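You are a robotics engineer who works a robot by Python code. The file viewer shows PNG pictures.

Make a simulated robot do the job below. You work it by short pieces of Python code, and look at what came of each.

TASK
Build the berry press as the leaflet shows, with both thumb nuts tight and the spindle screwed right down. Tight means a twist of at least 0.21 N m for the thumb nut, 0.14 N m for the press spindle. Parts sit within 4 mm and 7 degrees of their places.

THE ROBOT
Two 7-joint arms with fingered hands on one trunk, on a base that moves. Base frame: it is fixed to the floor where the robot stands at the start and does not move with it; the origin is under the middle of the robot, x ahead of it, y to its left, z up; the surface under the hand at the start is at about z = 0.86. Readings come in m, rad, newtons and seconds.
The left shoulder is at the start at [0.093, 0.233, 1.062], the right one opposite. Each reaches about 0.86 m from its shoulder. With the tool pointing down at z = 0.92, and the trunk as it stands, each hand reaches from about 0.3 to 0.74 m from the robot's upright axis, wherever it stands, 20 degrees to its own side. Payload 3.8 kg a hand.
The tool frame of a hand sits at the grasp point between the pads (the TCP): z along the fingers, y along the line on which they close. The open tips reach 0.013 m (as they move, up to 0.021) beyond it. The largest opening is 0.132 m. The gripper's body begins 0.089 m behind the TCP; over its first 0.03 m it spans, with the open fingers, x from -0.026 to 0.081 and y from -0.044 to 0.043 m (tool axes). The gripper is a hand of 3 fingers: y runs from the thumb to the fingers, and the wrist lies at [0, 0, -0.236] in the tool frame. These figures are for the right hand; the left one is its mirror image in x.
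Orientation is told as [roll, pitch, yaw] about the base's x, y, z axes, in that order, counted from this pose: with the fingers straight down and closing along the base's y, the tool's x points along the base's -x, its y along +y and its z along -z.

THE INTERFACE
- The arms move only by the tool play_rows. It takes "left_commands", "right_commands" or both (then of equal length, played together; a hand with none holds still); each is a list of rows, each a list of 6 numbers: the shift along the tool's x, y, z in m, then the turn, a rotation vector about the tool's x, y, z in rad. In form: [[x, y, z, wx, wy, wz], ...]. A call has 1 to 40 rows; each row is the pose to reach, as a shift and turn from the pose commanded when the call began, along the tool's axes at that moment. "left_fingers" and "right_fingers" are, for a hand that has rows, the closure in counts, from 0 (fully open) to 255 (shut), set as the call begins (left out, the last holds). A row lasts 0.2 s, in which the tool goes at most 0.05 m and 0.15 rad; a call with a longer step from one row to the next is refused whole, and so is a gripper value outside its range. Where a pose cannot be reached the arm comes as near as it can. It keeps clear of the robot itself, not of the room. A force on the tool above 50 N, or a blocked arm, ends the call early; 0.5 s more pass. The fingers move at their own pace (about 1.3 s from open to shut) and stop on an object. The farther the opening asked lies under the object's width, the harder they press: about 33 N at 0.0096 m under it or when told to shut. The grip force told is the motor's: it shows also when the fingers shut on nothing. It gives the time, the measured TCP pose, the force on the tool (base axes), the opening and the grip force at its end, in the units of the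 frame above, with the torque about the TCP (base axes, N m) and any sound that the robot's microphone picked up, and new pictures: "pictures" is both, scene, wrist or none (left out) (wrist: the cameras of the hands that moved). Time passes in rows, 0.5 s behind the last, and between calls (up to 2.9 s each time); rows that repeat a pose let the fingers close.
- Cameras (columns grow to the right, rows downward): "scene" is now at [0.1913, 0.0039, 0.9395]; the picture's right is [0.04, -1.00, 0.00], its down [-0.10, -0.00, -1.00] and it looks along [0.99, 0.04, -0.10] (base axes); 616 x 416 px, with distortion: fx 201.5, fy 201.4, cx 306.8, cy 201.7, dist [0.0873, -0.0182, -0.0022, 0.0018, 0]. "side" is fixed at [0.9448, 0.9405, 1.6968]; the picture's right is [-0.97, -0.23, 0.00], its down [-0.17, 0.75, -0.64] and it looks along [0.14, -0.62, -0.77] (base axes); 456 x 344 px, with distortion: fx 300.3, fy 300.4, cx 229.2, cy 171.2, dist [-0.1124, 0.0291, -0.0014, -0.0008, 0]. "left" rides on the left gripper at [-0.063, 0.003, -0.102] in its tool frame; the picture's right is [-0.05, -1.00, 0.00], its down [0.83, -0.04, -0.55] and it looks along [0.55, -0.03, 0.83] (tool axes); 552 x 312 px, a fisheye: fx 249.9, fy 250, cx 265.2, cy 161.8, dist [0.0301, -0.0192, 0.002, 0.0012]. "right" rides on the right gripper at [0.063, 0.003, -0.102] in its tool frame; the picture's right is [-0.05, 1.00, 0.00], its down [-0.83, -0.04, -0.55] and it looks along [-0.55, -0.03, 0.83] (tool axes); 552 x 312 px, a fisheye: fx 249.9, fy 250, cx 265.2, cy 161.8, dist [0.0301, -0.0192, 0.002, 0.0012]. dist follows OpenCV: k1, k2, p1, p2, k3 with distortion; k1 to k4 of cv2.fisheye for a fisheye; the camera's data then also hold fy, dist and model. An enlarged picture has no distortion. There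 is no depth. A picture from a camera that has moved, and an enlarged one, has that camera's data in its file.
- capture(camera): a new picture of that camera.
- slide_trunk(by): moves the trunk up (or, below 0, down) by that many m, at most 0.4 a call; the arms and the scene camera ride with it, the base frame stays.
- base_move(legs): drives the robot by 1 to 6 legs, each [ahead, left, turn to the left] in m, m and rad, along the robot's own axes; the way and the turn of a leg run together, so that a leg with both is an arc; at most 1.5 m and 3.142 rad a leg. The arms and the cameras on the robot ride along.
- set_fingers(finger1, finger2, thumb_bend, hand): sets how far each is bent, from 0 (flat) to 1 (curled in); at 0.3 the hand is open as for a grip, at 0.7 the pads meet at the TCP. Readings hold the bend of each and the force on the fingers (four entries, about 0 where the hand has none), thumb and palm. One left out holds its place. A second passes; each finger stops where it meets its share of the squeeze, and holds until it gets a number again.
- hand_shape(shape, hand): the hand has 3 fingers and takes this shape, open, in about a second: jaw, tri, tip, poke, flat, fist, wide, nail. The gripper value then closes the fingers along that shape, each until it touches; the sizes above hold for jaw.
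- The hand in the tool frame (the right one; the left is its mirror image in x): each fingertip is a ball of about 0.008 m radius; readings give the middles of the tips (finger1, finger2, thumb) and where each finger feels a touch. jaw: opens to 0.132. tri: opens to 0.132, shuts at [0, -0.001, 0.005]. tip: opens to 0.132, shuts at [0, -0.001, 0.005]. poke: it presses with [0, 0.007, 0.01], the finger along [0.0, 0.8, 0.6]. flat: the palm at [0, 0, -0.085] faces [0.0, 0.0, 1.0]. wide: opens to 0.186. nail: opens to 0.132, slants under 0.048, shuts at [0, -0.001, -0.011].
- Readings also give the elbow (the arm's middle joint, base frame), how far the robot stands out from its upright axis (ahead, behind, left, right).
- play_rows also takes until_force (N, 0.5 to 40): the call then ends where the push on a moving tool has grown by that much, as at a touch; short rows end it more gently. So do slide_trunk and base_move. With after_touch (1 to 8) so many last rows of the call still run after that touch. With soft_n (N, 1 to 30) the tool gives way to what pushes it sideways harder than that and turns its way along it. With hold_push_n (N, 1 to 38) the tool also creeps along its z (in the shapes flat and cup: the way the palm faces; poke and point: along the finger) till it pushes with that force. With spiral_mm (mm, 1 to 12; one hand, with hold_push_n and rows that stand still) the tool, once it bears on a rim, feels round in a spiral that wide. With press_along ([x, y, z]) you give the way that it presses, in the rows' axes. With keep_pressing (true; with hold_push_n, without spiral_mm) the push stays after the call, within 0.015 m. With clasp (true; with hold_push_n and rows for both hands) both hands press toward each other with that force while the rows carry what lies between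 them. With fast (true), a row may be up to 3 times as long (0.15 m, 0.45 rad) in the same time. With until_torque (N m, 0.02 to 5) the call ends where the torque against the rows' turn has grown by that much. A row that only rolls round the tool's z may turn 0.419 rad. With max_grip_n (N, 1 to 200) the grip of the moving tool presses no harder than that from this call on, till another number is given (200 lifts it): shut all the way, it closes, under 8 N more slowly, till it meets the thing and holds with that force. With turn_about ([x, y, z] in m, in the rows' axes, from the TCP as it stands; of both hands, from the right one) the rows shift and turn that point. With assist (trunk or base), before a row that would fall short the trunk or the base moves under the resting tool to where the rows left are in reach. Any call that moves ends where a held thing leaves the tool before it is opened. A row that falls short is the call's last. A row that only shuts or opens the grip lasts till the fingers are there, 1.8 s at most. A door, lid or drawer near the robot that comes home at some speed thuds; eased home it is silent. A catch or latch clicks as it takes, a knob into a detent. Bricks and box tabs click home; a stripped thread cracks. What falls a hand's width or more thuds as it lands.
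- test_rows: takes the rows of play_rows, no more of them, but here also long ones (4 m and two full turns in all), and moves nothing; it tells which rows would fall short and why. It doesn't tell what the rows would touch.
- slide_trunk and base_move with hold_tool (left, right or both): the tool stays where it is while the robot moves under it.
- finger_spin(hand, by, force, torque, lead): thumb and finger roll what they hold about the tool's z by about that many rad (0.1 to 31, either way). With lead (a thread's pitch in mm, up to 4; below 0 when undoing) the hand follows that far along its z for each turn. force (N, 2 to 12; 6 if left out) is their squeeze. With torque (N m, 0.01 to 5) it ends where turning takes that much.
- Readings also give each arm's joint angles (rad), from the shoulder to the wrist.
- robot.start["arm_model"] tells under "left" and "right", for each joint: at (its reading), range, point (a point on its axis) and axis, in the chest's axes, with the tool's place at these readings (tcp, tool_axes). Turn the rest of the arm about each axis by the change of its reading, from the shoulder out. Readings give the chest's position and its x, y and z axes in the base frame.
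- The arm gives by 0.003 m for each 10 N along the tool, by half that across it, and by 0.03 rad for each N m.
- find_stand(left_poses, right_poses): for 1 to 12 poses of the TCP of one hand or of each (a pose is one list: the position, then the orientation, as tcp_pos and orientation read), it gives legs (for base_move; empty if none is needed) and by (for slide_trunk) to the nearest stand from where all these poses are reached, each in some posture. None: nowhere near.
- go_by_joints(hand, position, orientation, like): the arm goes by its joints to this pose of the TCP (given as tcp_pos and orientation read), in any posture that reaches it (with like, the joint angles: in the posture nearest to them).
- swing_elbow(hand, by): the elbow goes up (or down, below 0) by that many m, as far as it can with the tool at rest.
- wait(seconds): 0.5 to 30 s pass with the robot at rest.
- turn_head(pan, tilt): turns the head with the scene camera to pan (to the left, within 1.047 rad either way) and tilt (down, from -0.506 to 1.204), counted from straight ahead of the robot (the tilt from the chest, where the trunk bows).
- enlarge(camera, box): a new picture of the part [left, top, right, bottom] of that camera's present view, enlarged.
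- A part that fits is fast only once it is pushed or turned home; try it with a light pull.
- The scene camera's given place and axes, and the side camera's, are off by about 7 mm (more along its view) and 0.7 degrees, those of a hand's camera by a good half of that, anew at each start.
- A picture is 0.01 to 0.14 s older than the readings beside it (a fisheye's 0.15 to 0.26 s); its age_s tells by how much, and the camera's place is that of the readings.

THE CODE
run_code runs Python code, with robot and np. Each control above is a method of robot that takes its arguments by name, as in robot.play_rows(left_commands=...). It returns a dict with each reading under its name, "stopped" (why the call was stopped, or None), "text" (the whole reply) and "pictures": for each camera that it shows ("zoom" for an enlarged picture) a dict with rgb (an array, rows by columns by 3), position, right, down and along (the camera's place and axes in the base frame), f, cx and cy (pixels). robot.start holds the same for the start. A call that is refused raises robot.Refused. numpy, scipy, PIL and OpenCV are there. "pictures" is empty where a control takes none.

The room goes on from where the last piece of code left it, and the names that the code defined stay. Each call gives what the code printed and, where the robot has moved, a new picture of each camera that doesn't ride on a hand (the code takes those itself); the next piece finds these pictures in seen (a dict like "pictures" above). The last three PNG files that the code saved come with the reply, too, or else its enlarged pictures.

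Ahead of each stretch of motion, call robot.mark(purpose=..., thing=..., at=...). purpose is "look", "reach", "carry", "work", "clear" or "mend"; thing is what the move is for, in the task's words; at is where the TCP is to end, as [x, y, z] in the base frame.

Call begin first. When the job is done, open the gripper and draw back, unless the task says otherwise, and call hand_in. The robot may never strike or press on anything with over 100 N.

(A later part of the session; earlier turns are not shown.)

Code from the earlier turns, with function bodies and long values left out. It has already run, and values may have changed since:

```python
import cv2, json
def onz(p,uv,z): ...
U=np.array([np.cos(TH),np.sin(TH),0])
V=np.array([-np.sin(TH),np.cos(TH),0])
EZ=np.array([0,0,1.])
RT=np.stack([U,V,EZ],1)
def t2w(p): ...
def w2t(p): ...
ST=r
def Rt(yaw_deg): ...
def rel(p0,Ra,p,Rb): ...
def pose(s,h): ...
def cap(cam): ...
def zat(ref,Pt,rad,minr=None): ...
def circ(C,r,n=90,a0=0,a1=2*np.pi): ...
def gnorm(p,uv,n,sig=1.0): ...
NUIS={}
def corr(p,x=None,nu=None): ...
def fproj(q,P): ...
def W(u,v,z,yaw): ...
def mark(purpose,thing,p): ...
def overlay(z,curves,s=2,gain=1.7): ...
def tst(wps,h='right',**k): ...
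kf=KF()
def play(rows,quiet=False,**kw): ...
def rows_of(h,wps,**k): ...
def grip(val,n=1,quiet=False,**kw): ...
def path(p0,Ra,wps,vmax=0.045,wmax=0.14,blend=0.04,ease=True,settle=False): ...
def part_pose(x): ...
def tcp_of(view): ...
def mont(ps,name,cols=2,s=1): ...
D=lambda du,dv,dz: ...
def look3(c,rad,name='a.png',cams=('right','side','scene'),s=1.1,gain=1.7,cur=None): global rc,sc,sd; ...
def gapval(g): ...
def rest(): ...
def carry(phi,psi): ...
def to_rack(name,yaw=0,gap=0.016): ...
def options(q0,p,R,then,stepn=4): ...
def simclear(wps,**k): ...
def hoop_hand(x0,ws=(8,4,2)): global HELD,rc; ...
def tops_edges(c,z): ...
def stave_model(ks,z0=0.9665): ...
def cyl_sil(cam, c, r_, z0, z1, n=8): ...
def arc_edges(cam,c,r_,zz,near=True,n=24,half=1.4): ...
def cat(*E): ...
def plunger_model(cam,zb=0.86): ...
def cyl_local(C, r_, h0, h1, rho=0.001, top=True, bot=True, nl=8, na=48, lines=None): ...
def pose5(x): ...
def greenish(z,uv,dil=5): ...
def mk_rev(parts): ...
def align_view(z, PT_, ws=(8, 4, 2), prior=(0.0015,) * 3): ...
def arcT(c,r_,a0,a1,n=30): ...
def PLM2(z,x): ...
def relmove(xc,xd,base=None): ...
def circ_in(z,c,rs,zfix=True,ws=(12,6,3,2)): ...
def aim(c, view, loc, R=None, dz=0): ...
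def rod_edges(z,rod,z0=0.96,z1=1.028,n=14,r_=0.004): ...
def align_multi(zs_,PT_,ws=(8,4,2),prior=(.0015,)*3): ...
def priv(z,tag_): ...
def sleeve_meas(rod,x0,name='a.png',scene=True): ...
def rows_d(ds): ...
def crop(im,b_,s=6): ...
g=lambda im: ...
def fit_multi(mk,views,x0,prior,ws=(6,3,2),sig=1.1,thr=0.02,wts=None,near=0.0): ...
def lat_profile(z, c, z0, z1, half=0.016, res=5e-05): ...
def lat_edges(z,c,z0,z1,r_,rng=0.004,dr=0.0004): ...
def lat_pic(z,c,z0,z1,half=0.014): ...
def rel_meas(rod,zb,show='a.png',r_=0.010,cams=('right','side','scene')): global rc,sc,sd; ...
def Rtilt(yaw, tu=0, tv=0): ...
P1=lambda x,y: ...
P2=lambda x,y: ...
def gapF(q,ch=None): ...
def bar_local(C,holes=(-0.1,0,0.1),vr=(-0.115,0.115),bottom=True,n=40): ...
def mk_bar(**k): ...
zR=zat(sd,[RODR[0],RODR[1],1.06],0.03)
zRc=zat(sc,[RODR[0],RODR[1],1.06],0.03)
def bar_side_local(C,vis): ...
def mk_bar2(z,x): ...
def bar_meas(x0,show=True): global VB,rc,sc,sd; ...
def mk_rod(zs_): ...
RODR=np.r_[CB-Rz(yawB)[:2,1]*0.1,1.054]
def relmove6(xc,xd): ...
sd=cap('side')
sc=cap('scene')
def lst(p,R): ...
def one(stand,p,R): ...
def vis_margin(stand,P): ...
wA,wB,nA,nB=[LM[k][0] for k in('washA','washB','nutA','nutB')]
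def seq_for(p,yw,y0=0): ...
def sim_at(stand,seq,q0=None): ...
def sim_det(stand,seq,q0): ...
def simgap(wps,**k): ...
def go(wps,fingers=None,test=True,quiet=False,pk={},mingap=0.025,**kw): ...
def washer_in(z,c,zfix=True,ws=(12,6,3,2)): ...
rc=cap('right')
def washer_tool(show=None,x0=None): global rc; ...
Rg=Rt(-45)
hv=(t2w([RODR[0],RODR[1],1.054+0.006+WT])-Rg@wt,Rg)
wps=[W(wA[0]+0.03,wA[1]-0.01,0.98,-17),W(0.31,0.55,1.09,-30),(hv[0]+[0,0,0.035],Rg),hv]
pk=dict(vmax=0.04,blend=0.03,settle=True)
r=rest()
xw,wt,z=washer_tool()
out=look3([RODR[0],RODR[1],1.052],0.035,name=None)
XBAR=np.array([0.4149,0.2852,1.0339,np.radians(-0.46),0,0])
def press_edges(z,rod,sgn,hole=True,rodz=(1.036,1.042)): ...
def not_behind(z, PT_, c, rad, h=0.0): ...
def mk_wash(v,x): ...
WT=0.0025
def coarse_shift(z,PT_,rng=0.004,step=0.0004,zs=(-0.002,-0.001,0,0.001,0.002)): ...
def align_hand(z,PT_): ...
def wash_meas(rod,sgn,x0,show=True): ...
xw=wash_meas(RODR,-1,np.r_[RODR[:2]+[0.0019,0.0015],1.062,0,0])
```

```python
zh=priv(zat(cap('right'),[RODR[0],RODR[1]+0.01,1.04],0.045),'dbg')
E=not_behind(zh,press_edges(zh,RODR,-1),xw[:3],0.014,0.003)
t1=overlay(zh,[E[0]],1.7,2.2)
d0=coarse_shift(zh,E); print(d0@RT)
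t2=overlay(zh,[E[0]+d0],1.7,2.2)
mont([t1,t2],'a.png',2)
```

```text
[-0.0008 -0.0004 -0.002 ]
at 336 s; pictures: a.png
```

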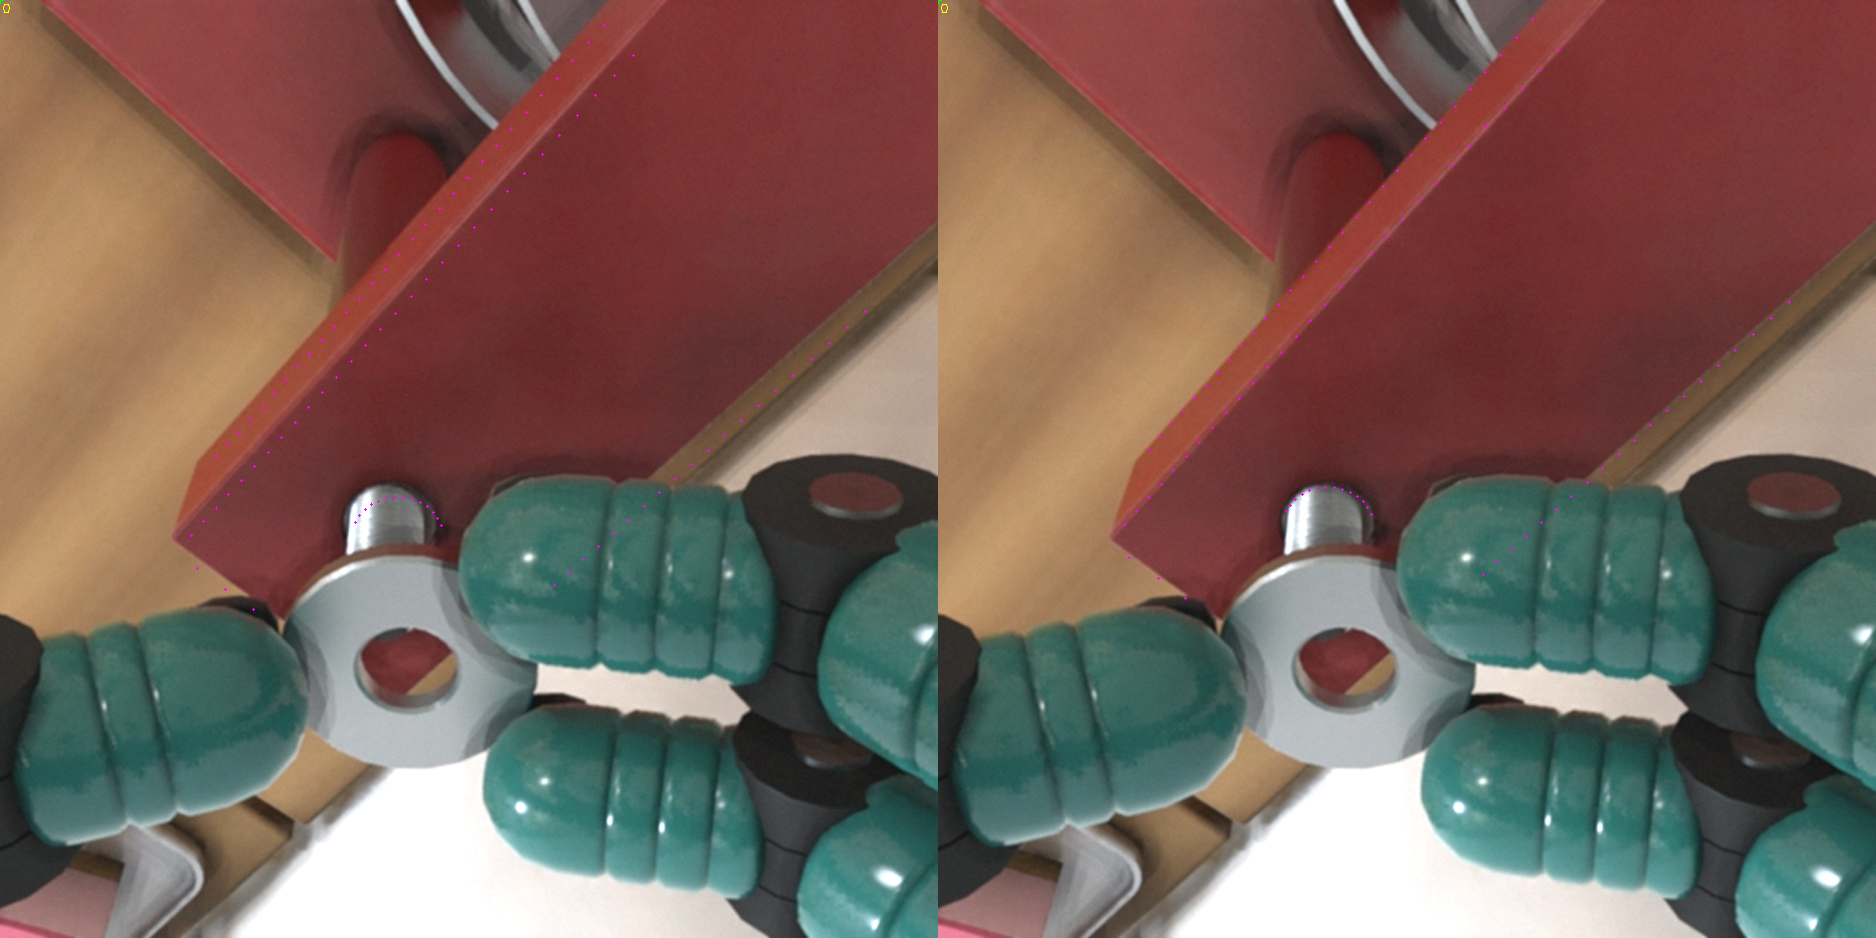

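```python
def coarse_shift(z,PT_,rng=0.004,step=0.0003,zs=np.arange(-0.004,0.0031,0.0007)):
    NUIS.pop(z['key'],None); q=corr(z); P,Tg=PT_; uv=fproj(q,P); Hh,Ww=z['rgb'].shape[:2]
    k=(uv[:,0]>10)&(uv[:,0]<Ww-10)&(uv[:,1]>10)&(uv[:,1]<Hh-10)&~greenish(z,uv,12); P,Tg,uv=P[k],Tg[k],uv[k]
    tt=fproj(q,P+Tg*1e-4)-uv; n=np.c_[tt[:,1],-tt[:,0]]; n/=np.linalg.norm(n,axis=1,keepdims=True)
    t=np.arange(-40,40.1,0.5); g=gnorm(z,uv[:,None]+t[None,:,None]*n[:,None],n[:,None],1.3); g=g/(g+0.06)
    J=np.stack([((fproj(q,P+1e-4*a)-uv)*n).sum(1)/1e-4 for a in (U,V,EZ)],1)
    G=np.array([[a,b,c] for a in np.arange(-rng,rng+1e-9,step) for b in np.arange(-rng,rng+1e-9,step) for c in zs])
    idx=np.clip(np.round((G@J.T+40)*2).astype(int),0,len(t)-1); s=g[np.arange(len(P))[None,:],idx].mean(1); return RT@G[s.argmax()]
def hand_on_press(rod,sgn,c,rad,h):
    zw=priv(zat(rc,[rod[0],rod[1]-0.01*sgn,1.04],0.048),'w')
    E=not_behind(zw,press_edges(zw,rod,sgn),c,rad,h); print('align',align_hand(zw,E)); return zw,E
def wash_meas(rod,sgn,x0,show=True):
    out=look3([rod[0],rod[1],1.05],0.035,name=None); zh,zs,zc=[priv(z,'w') for z in out]
    zw,E=hand_on_press(rod,sgn,x0[:3],0.014,0.003)
    x,res,n=fit_multi(mk_wash,[zh],x0,[.003,.003,.003,.03,.03],ws=(12,6,3,2)); print('hand off mm',((x[:3]-rod)*1000).round(2),np.degrees(x[3:]).round(1),res,n)
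    if show: mont([overlay(zw,[E[0],mk_wash(zh,x)(x)[0]],1.45)]+[lat_pic(z,rod,1.03,1.07,0.02) for z in (zs,zc)],'a.png',3,s=0.79)
    return x
xw=wash_meas(RODR,-1,np.r_[RODR[:2]+[0.0019,0.0015],1.062,0,0])
```

```text
align (array([-0.26, -1.27, -4.24]), 0.101, [79])
hand off mm [ 1.45  2.05 10.05] [ 0.8 -1.2] 0.053 [58]
at 336 s; pictures: a.png
```

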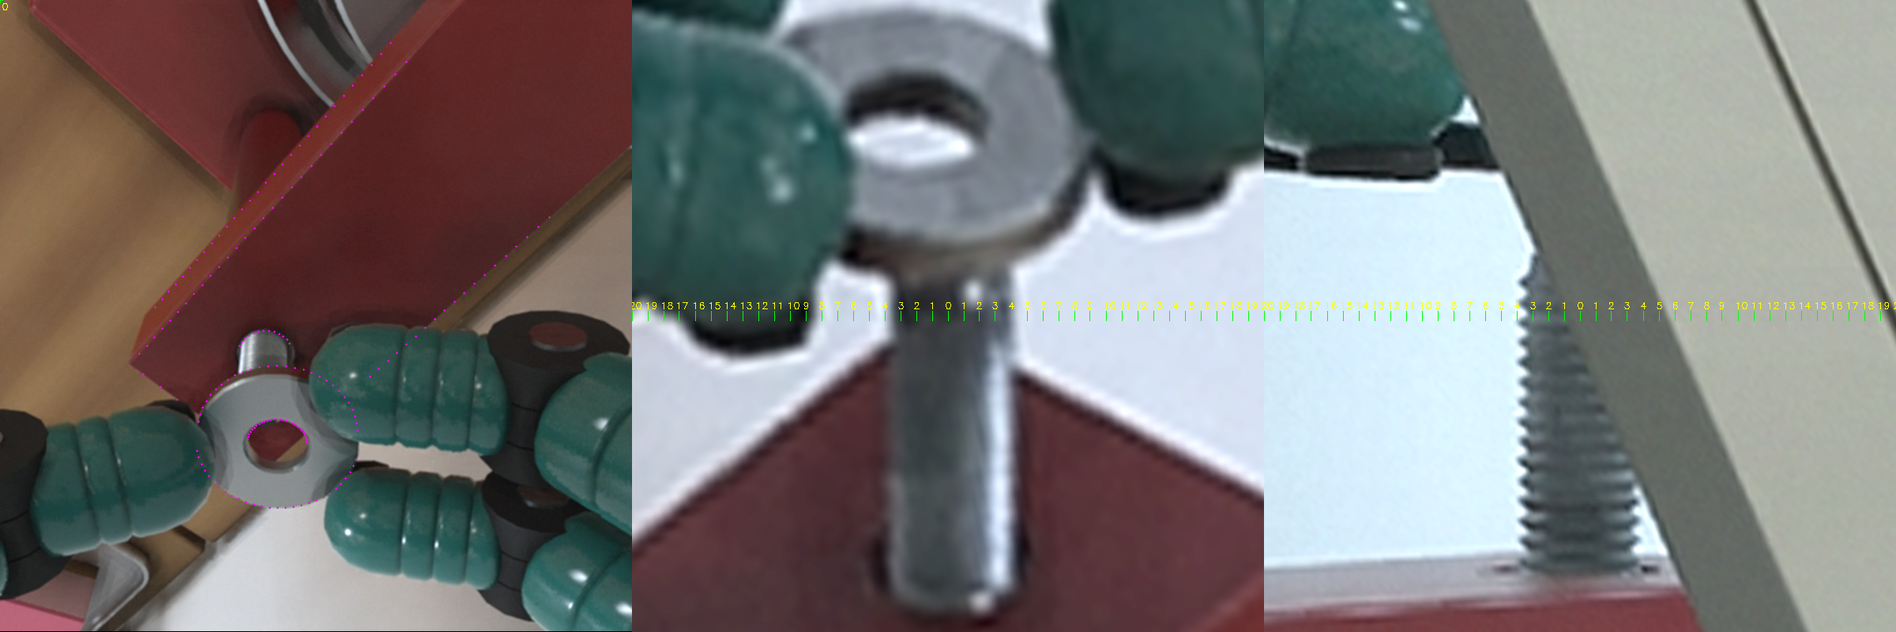

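```python
r=go([(kf.p+D(-0.00205,-0.0015,-0.0037),kf.R.copy())],pk=dict(vmax=0.002,settle=True)); r=rest()
xw=wash_meas(RODR,-1,np.r_[RODR[:2],1.0585,0,0])
```

```text
t=337.1 tcp [0.4131 0.1854 1.0521] ori [  0.2  -0.1 -44.8] F [ 0.7  0.1 -0.5] Tq [-0.   -0.01 -0.01] gap 0.0121 grip 5.3 elb z 1.292 q7 -0.74 leaf 0.164
   cmdT [0.4124 0.1852 1.0523] innov mm [ 0.8  0.3 -0.3] mrad [ 1.7 -2.7  2.2]
align (array([-0.61,  1.2 ,  1.92]), 0.131, [77])
hand off mm [ 0.59 -2.49  2.29] [ 0.9 -0.9] 0.038 [60]
at 338 s; pictures: scene, side, a.png
```

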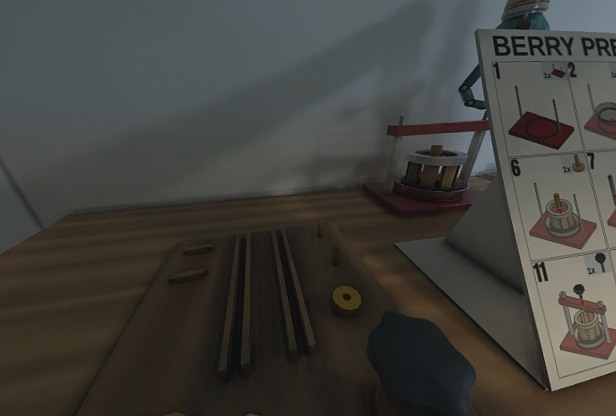

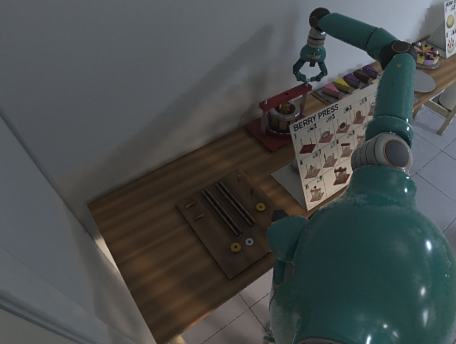

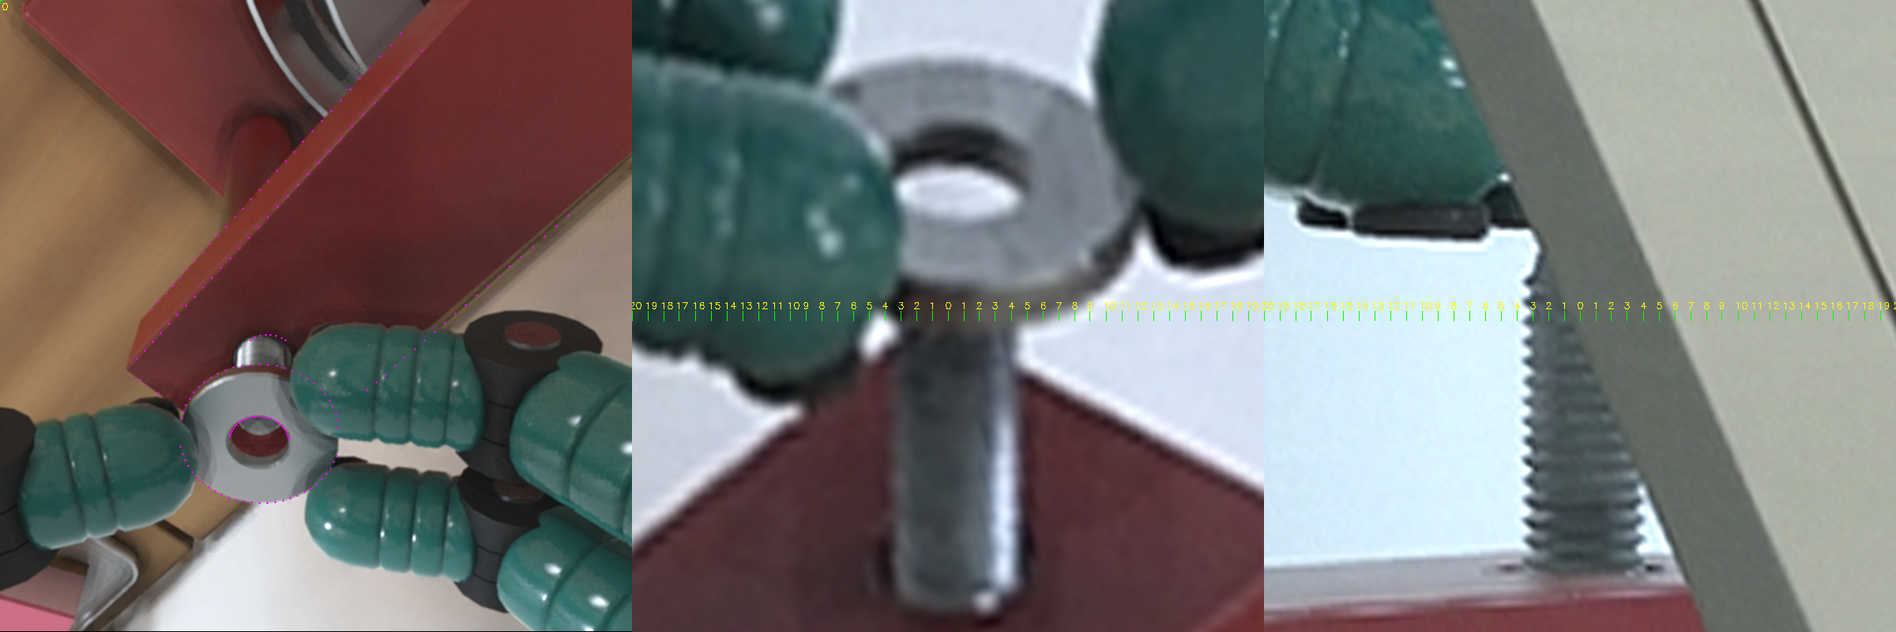

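```python
def tip_vs_ring(rod,ztop,mk=None,x0=None,show='a.png'):
    z=priv(zat(rc,[rod[0],rod[1],1.056],0.012),'tip'); NUIS.pop(z['key'],None); q=corr(z)
    xf,res,n=fit_multi(mk or mk_wash,[z],np.r_[rod[:2],ztop,0,0] if x0 is None else x0,[.003,.003,.003,.02,.02],ws=(20,10,4,2))
    zt=xf[2]-(ztop-1.054)
    mk2=lambda v,x:(lambda y:arc_edges(q['position'],y,0.003,zt,False,14,1.0))
    y,res2,n2=fit_multi(mk2,[z],xf[:2],[.002,.002],ws=(16,8,3))
    print('washer',xf[:3],res,n,'tip',y,res2,n2,'off mm',((xf[:2]-y)*1000).round(2))
    if show: mont([overlay(z,[(mk or mk_wash)(z,xf)(xf)[0],mk2(z,y)(y)[0]],1.6,2),overlay(z,[],1.6,2)],show,2)
    return xf[:2]-y
d=tip_vs_ring(RODR,1.0583)
```

```text
washer [0.4136 0.1842 1.0576] 0.048 [50] tip [0.413  0.1851] 0.013 [14] off mm [ 0.6  -0.91]
at 338 s; pictures: a.png
```

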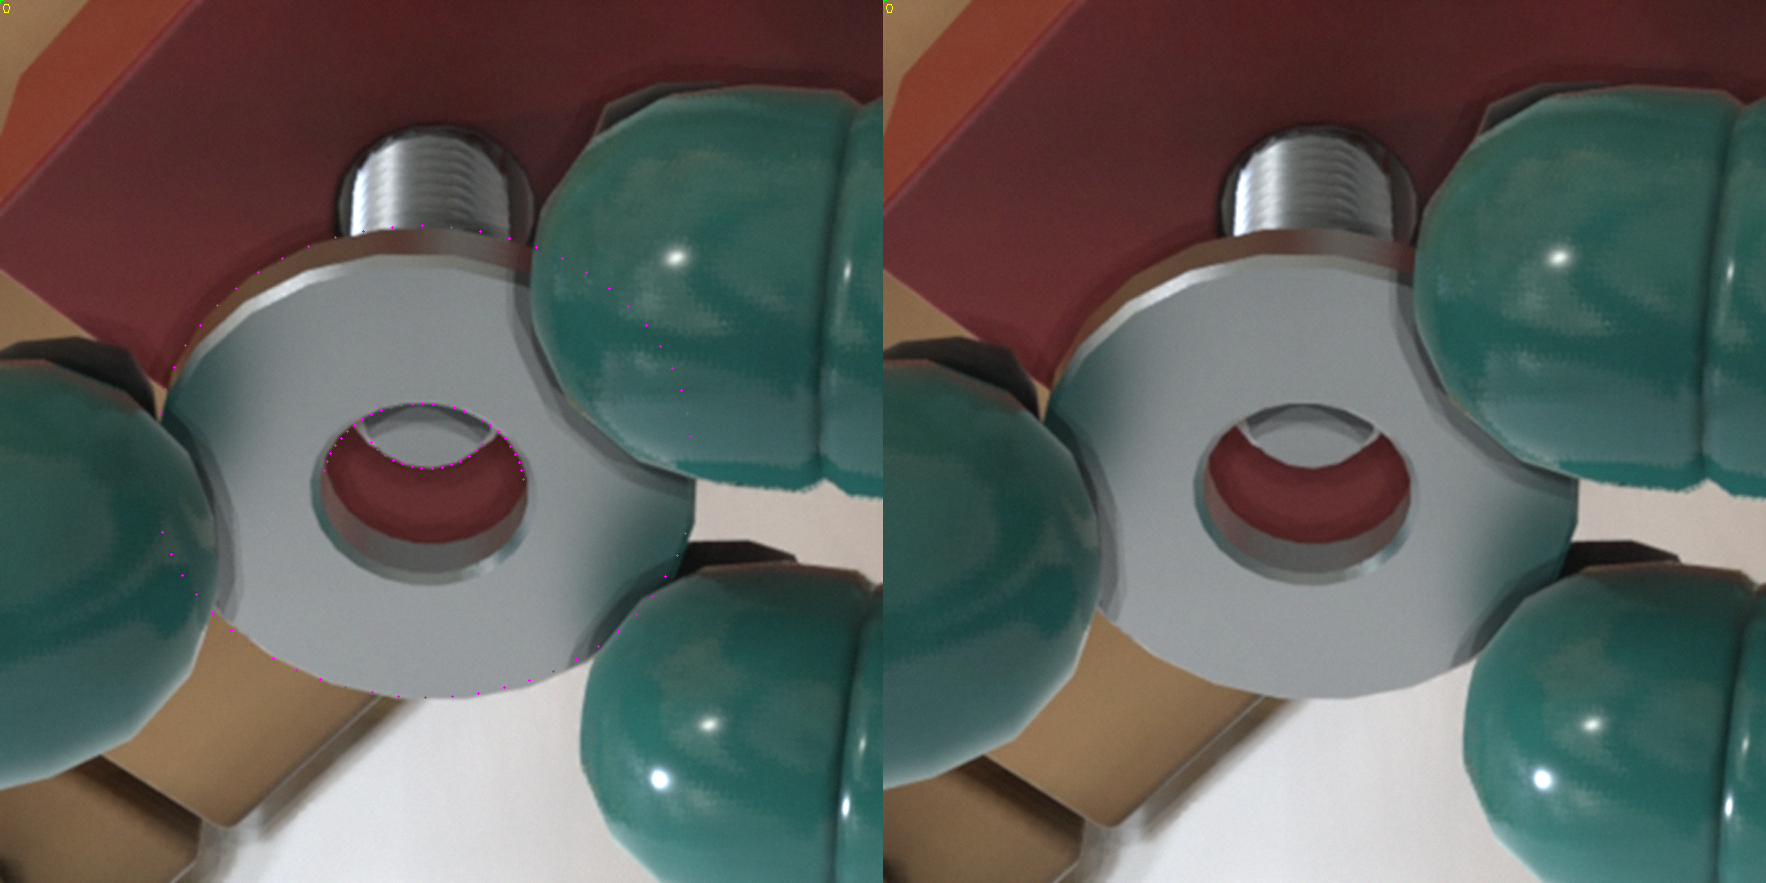

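```python
r=play(rows_d([(-0.0005,0.0007,-0.0003)]+[(-0.0006,0.0009,-zz) for zz in (0.0008,0.0018,0.003,0.0045,0.007,0.011,0.015,0.0185,0.0202)]),until_force=2.5); print(r['right_finger forces'])
out=look3([RODR[0],RODR[1],1.04],0.03,name=None)
mont([overlay(out[0],[],1.45)]+[lat_pic(z,RODR,1.025,1.065,0.02) for z in out[1:]],'a.png',3,s=0.79)
```

```text
t=339.9 tcp [0.4109 0.1868 1.0311] ori [  0.1   0.1 -44.8] F [ 0.1 -0.2  0.3] Tq [ 0.01 -0.02  0.  ] gap 0.0128 grip 3.4 elb z 1.291 q7 -0.73 leaf 0.155
   cmdT [0.4118 0.1862 1.0319] innov mm [-1.   0.6 -1. ] mrad [1.3 0.7 1.6]
[2.2, 2.7, 0.0, 0.0, 3.9, 0.0]
at 340 s; pictures: scene, side, a.png
```

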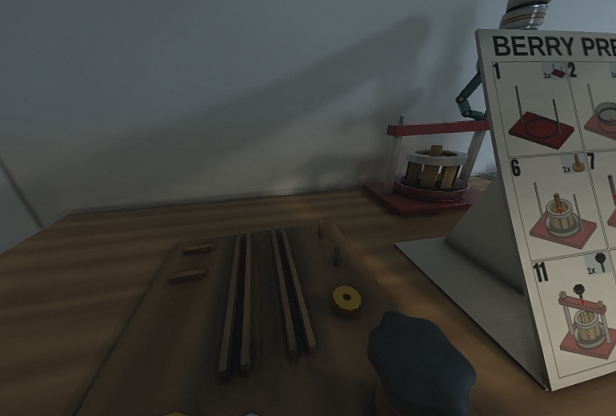

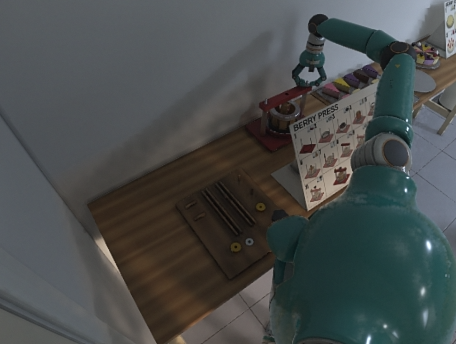

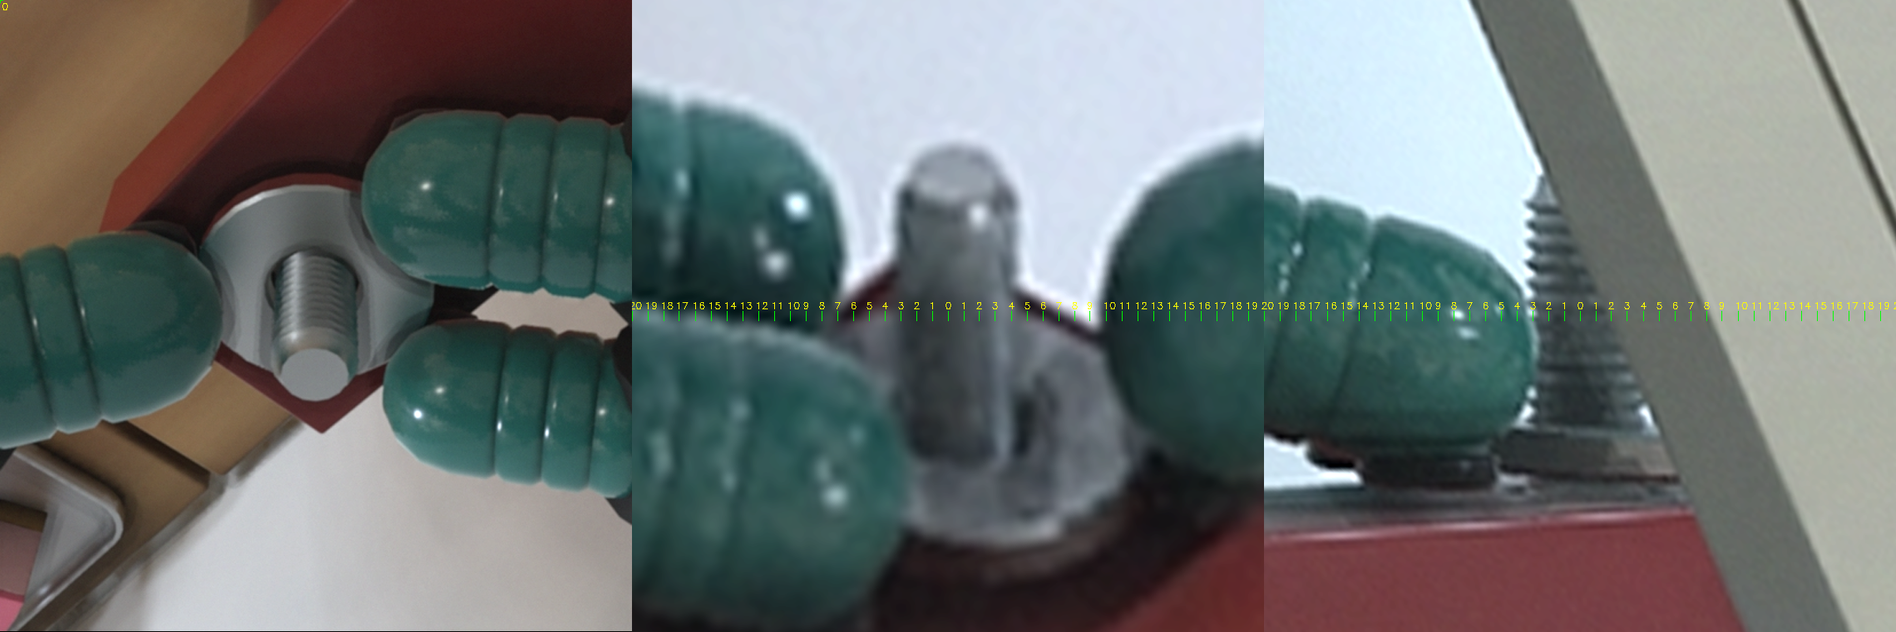

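```python
mark('clear','washer',[RODR[0],RODR[1],1.09])
r=grip(gapval(0.034)); assert r['right_finger_gap']>0.028
pn=w2t(kf.p); yw=137
mark('reach','washer',[wB[0],wB[1],0.868])
wps=[W(pn[0]+0.001,pn[1],1.095,-42),W(0.31,0.55,1.09,55),W(wB[0]+0.025,wB[1]-0.012,0.985,yw-8),W(wB[0]+0.001,wB[1]+0.001,0.91,yw)]
pk=dict(vmax=0.043,wmax=0.148,blend=0.03,settle=True); print(len(rows_of('right',wps,**pk)),tst(wps+[W(wB[0],wB[1],0.865,yw)],**pk),simgap(wps+[W(wB[0],wB[1],0.865,yw)],**pk))
r=go(wps,pk=pk); r=rest(); print(r['right_fingertips'],r['right_finger_gap'],r['right_joint angles'],gapF(r['right_joint angles']))
out=look3([wB[0],wB[1],0.88],0.065,name=None)
zR=zat(sd,[RODR[0],RODR[1],1.04],0.03); zRc=zat(sc,[RODR[0],RODR[1],1.04],0.03)
mont([overlay(o,[circ(wB,0.012)],1.3) for o in out],'a.png',3); mont([lat_pic(z,RODR,1.025,1.065,0.02) for z in (zR,zRc)],'b.png',2,s=0.7)
```

```text
grip: stop None gap 0.0319 N 0.0 tips [[0.012, 0.0249, -0.0102], [-0.0122, 0.025, -0.0104], [0.0005, -0.0268, -0.0108]] ff [0.0, 0.0, 0.1, 0.0, 0.0, 0.1] bend [0.64, 0.64, 0.47] F [0.3 0.7 0.7]
26 right hand would fall short: row 24, 25, 26, 27 (row 24: joint 3, 5, 7 at its end (1 is at the shoulder); short by 0.005 m and 0.559 rad; another posture of the arm reaches the last pose; with assist  (np.float64(0.068), array([ 1.8694,  0.7137, -1.9372,  2.3354,  1.3627, -0.9691, -1.4926]))
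Traceback (most recent call last):
  File "code163", line 7, in <module>
    r=go(wps,pk=pk); r=rest(); print(r['right_fingertips'],r['right_finger_gap'],r['right_joint angles'],gapF(r['right_joint angles']))
  File "code150", line 10, in go
    if 'every row' not in tx: raise RuntimeError(tx)
                              ^^^^^^^^^^^^^^^^^^^^^^
RuntimeError: right hand would fall short: row 24, 25, 26 (row 24: joint 3, 5, 7 at its end (1 is at the shoulder); short by 0.004 m and 0.593 rad; another posture of the arm reaches the last pose; with assist the robot looks for a place from which the rows are in reach)
at 341 s; pictures: scene, side
```

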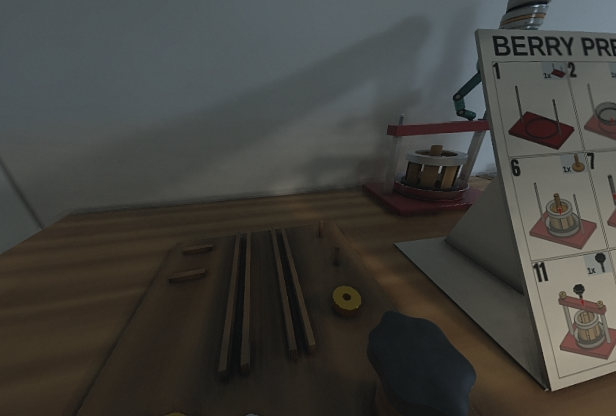

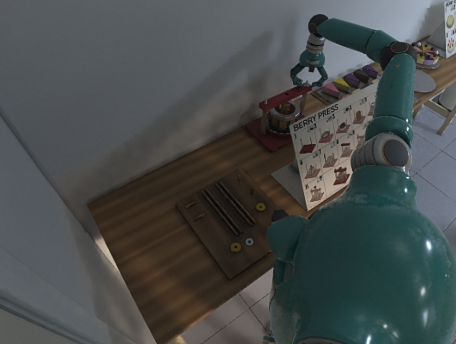

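```python
print(ST['right_joint angles'])
def P_(yw,y1,mid,y2,z2=0.985):
    return [W(pn[0]+0.001,pn[1],1.095,-42),W(0.31,0.55,1.09,y1),W(mid[0],mid[1],z2,y2),W(wB[0]+0.001,wB[1]+0.001,0.91,yw),W(wB[0],wB[1],0.866,yw)]
for yw,y1,mid,y2,z2 in ((137,55,(0.11,0.694),129,0.985),(137,55,(0.15,0.72),110,0.97),(137,70,(0.16,0.73),130,0.96),(137,30,(0.12,0.73),100,0.96),(120,55,(0.11,0.694),115,0.985),(90,30,(0.11,0.694),85,0.985),(47,10,(0.11,0.694),45,0.985),(-43,-43,(0.11,0.694),-43,0.985),(-133,-90,(0.11,0.694),-130,0.985)):
    w=P_(yw,y1,mid,y2,z2); print(yw,y1,mid,y2,z2,len(rows_of('right',w,**pk)),tst(w,**pk)[:130],simgap(w,**pk))
```

```text
[2.025, 1.904, -2.152, 1.204, 1.929, -1.454, -0.733]
137 55 (0.11, 0.694) 129 0.985 27 right hand would fall short: row 24, 25, 26, 27 (row 24: joint 3, 5, 7 at its end (1 is at the shoulder); short by 0.005 m and 0.5 (np.float64(0.068), array([ 1.8714,  0.7152, -1.9357,  2.3366,  1.3658, -0.9697, -1.4939]))
137 55 (0.15, 0.72) 110 0.97 26 right hand would fall short: row 23, 24, 25, 26 (row 23: joint 3, 5, 7 at its end (1 is at the shoulder); short by 0.004 m and 0.5 (np.float64(0.068), array([ 1.8758,  0.7136, -1.94  ,  2.3365,  1.3665, -0.965 , -1.4927]))
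137 70 (0.16, 0.73) 130 0.96 28 right hand would fall short: row 25, 26, 27, 28 (row 25: joint 3, 5, 7 at its end (1 is at the shoulder); short by 0.004 m and 0.5 (np.float64(0.068), array([ 1.8828,  0.7109, -1.947 ,  2.3364,  1.3676, -0.9574, -1.4908]))
137 30 (0.12, 0.73) 100 0.96 27 right hand would fall short: row 24, 25, 26, 27 (row 24: joint 6, 7 at its end (1 is at the shoulder); short by 0.004 m and 1.484  (np.float64(0.068), array([ 1.8645,  0.7178, -1.9289,  2.3368,  1.3648, -0.9772, -1.4957]))
120 55 (0.11, 0.694) 115 0.985 26 every row is in reach (np.float64(0.068), array([ 1.8892,  0.7084, -1.9532,  2.3362,  1.3686, -0.9504, -1.1924]))
90 30 (0.11, 0.694) 85 0.985 22 every row is in reach (np.float64(0.068), array([ 1.9004,  0.7038, -1.9643,  2.3358,  1.3704, -0.938 , -0.6657]))
47 10 (0.11, 0.694) 45 0.985 22 every row is in reach (np.float64(0.068), array([ 1.93  ,  0.6912, -1.9935,  2.3348,  1.375 , -0.9051,  0.0928]))
-43 -43 (0.11, 0.694) -43 0.985 22 every row is in reach (np.float64(0.068), array([ 1.9835,  0.666 , -2.0461,  2.3332,  1.3829, -0.8439,  1.6784]))
-133 -90 (0.11, 0.694) -130 0.985 22 every row is in reach (np.float64(-0.033), array([ 1.1352,  0.7146, -1.2029,  2.3366,  1.2048, -1.7033,  3.002 ]))
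at 341 s; pictures: scene, side
```

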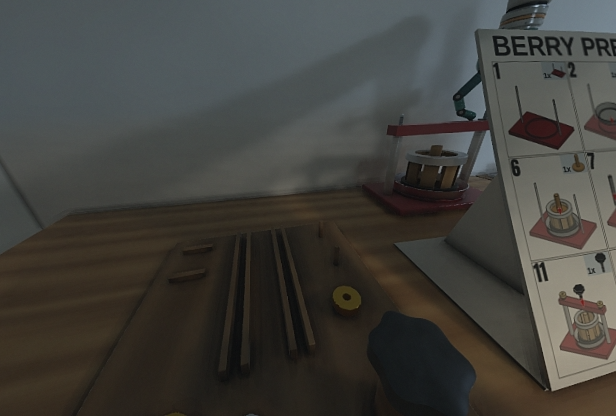

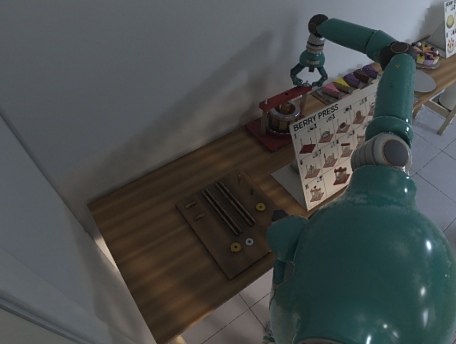

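```python
def rows_of(h,wps,**k):
    p0,Ra=(kf.p,kf.R) if h=='right' else pose(ST,h); rows=np.array([rel(p0,Ra,p,R) for p,R in path(p0,Ra,wps,**k)],float); prev=np.zeros(3)
    for r_ in rows:
        a=np.linalg.norm(r_[3:])
        if a>1e-6:
            alt=r_[3:]*(1-2*np.pi/a)
            if np.linalg.norm(alt-prev)<np.linalg.norm(r_[3:]-prev): r_[3:]=alt
        prev=r_[3:].copy()
    return [[float(x) for x in r_] for r_ in rows]
rows=np.array(rows_of('right',wps,**pk)); print(np.linalg.norm(np.diff(rows[:,3:],axis=0),axis=1).round(3),rows[-4:].round(3)); print(tst(wps+[W(wB[0],wB[1],0.865,yw)],**pk))
r=go(wps,pk=pk); r=rest(); print(r['right_fingertips'],r['right_finger_gap'],r['right_joint angles'],gapF(r['right_joint angles']))
out=look3([wB[0],wB[1],0.88],0.065,name=None)
zR=zat(sd,[RODR[0],RODR[1],1.04],0.03); zRc=zat(sc,[RODR[0],RODR[1],1.04],0.03)
mont([overlay(o,[circ(wB,0.012)],1.3) for o in out],'a.png',3); mont([lat_pic(z,RODR,1.025,1.065,0.02) for z in (zR,zRc)],'b.png',2,s=0.7)
```

```text
[0.048 0.147 0.147 0.147 0.147 0.147 0.147 0.147 0.147 0.147 0.147 0.147 0.147 0.147 0.147 0.147 0.147 0.147 0.147 0.147 0.147 0.089 0.056 0.022 0.001] [[ 0.584  0.142  0.079 -0.     0.003 -3.095]
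 [ 0.595  0.139  0.109 -0.     0.003 -3.151]
 [ 0.599  0.137  0.121 -0.001  0.003 -3.174]
 [ 0.599  0.137  0.122 -0.001  0.003 -3.175]]
every row is in reach
t=347.4 tcp [0.084  0.7058 0.9101] ori [  0.1   0.1 136.6] F [ 0.8 -0.8  0. ] Tq [ 0.    0.   -0.03] gap 0.0322 grip 0.0 elb z 1.299 q7 -1.57 leaf 0.154
   cmdT [0.0847 0.7066 0.9099] innov mm [-0.6 -0.8  0.1] mrad [-2.1 -0.8 -7.6]
[[0.0114, 0.0247, -0.011], [-0.0122, 0.025, -0.0104], [0.0005, -0.0268, -0.0108]] 0.0322 [1.908, 0.792, -1.831, 2.368, 1.506, -1.04, -1.567] {'fore': np.float64(0.124), 'hand': np.float64(0.209), 'elbow': np.float64(0.125), 'upper': np.float64(0.092)}
at 348 s; pictures: scene, side, a.png, b.png
```

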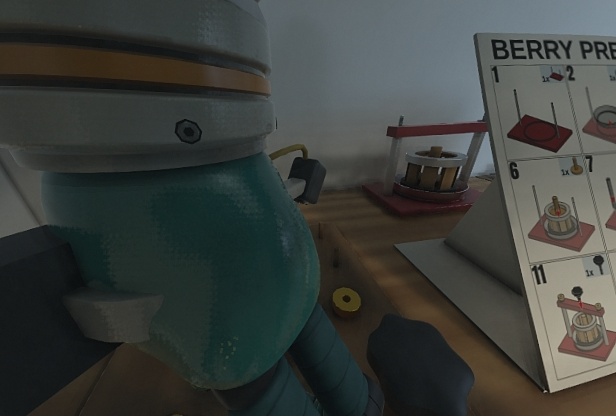

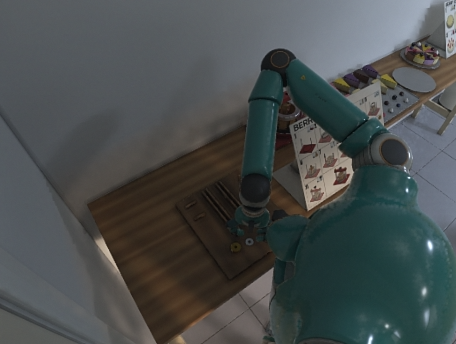

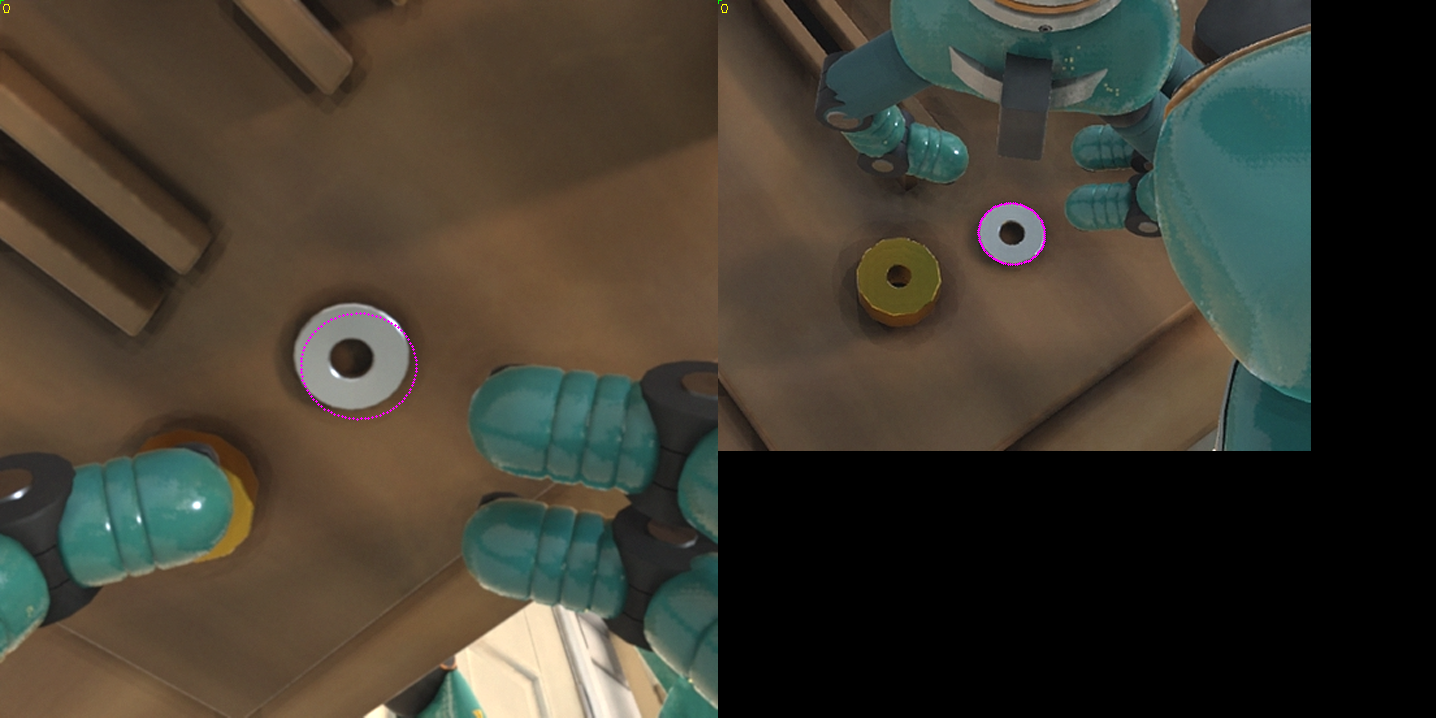

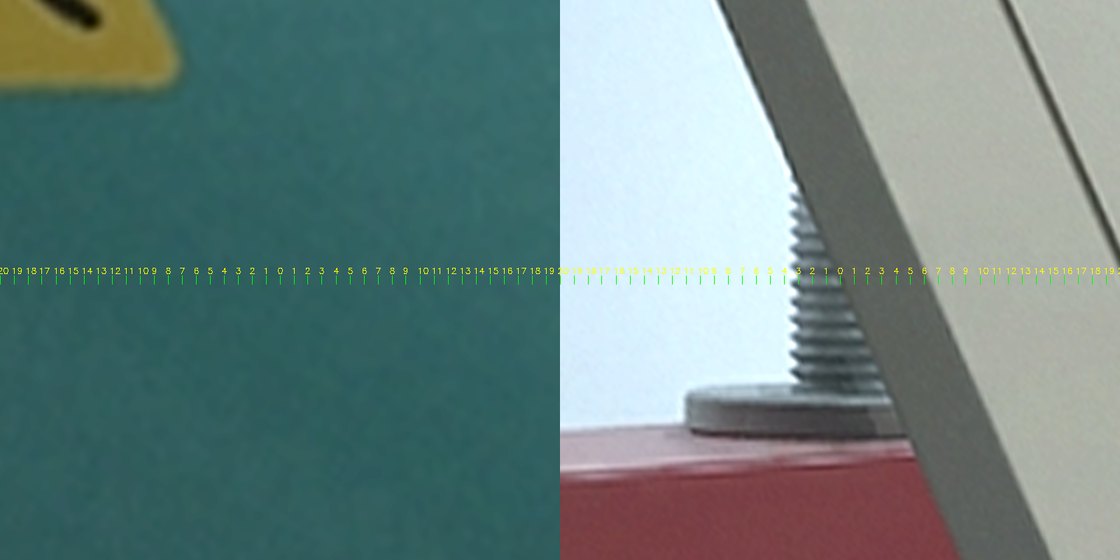

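```python
cw=washer_in(out[0],wB-[0,0,0.0005],True,ws=(16,8,3,2)); print(cw,'view tcp',w2t(tcp_of(rc)[0]))
q=corr(out[0]); Rg=Rt(137); c=t2w(cw[0])
for nm,uv,zz in (('rail corner',[135/1.3,334/1.3],0.882),('rail corner 2',[0,228/1.3],0.882),('nut bottom edge',[180/1.3,429/1.3],0.875)):
    print(nm,(Rg.T@(onz(q,[uv],zz)[0]-c)).round(4))
print('nut',Rg.T@(t2w(nA)-t2w(wB)))
tg=aim(c,out[0],[0,-0.0005,-0.0005],Rg); print(w2t(tg[0]))
r=go([(tg[0]+[0,0,0.02],Rg),(tg[0]+[0,0,0.013],Rg),tg],pk=dict(vmax=0.006,blend=0.003,ease=False,settle=True),until_force=3)
out=look3([wB[0],wB[1],0.875],0.06,name=None)
cw=washer_in(out[0],wB-[0,0,0.0005],False); pv,Rv=tcp_of(rc); print(cw,'in tool',Rv.T@(t2w(cw[0])-pv))
mont([overlay(o,[],1.5) for o in out],'a.png',3)
```

```text
(array([0.0861, 0.7051, 0.8725]), 0.065, [96]) view tcp [0.085  0.7048 0.9096]
rail corner [ 0.0118 -0.0399 -0.0095]
rail corner 2 [ 0.0326 -0.0587 -0.0095]
nut bottom edge [-0.0133 -0.0379 -0.0025]
nut [-0.0279 -0.0381 -0.0123]
[0.0856 0.7064 0.8723]
t=349.9 tcp [0.0857 0.7056 0.8721] ori [ -0.1   0.1 137. ] F [-0.  -0.4 -0.6] Tq [0.02 0.03 0.01] gap 0.0322 grip 0.1 elb z 1.271 q7 -1.53 leaf 0.135
   cmdT [0.0856 0.7063 0.8722] innov mm [ 0.1 -0.8 -0.2] mrad [ 0.  -1.4  0.4]
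(array([0.0862, 0.7053, 0.8721]), 0.06, [95]) in tool [ 0.0003 -0.0007 -0.0007]
at 350 s; pictures: scene, side, a.png
```

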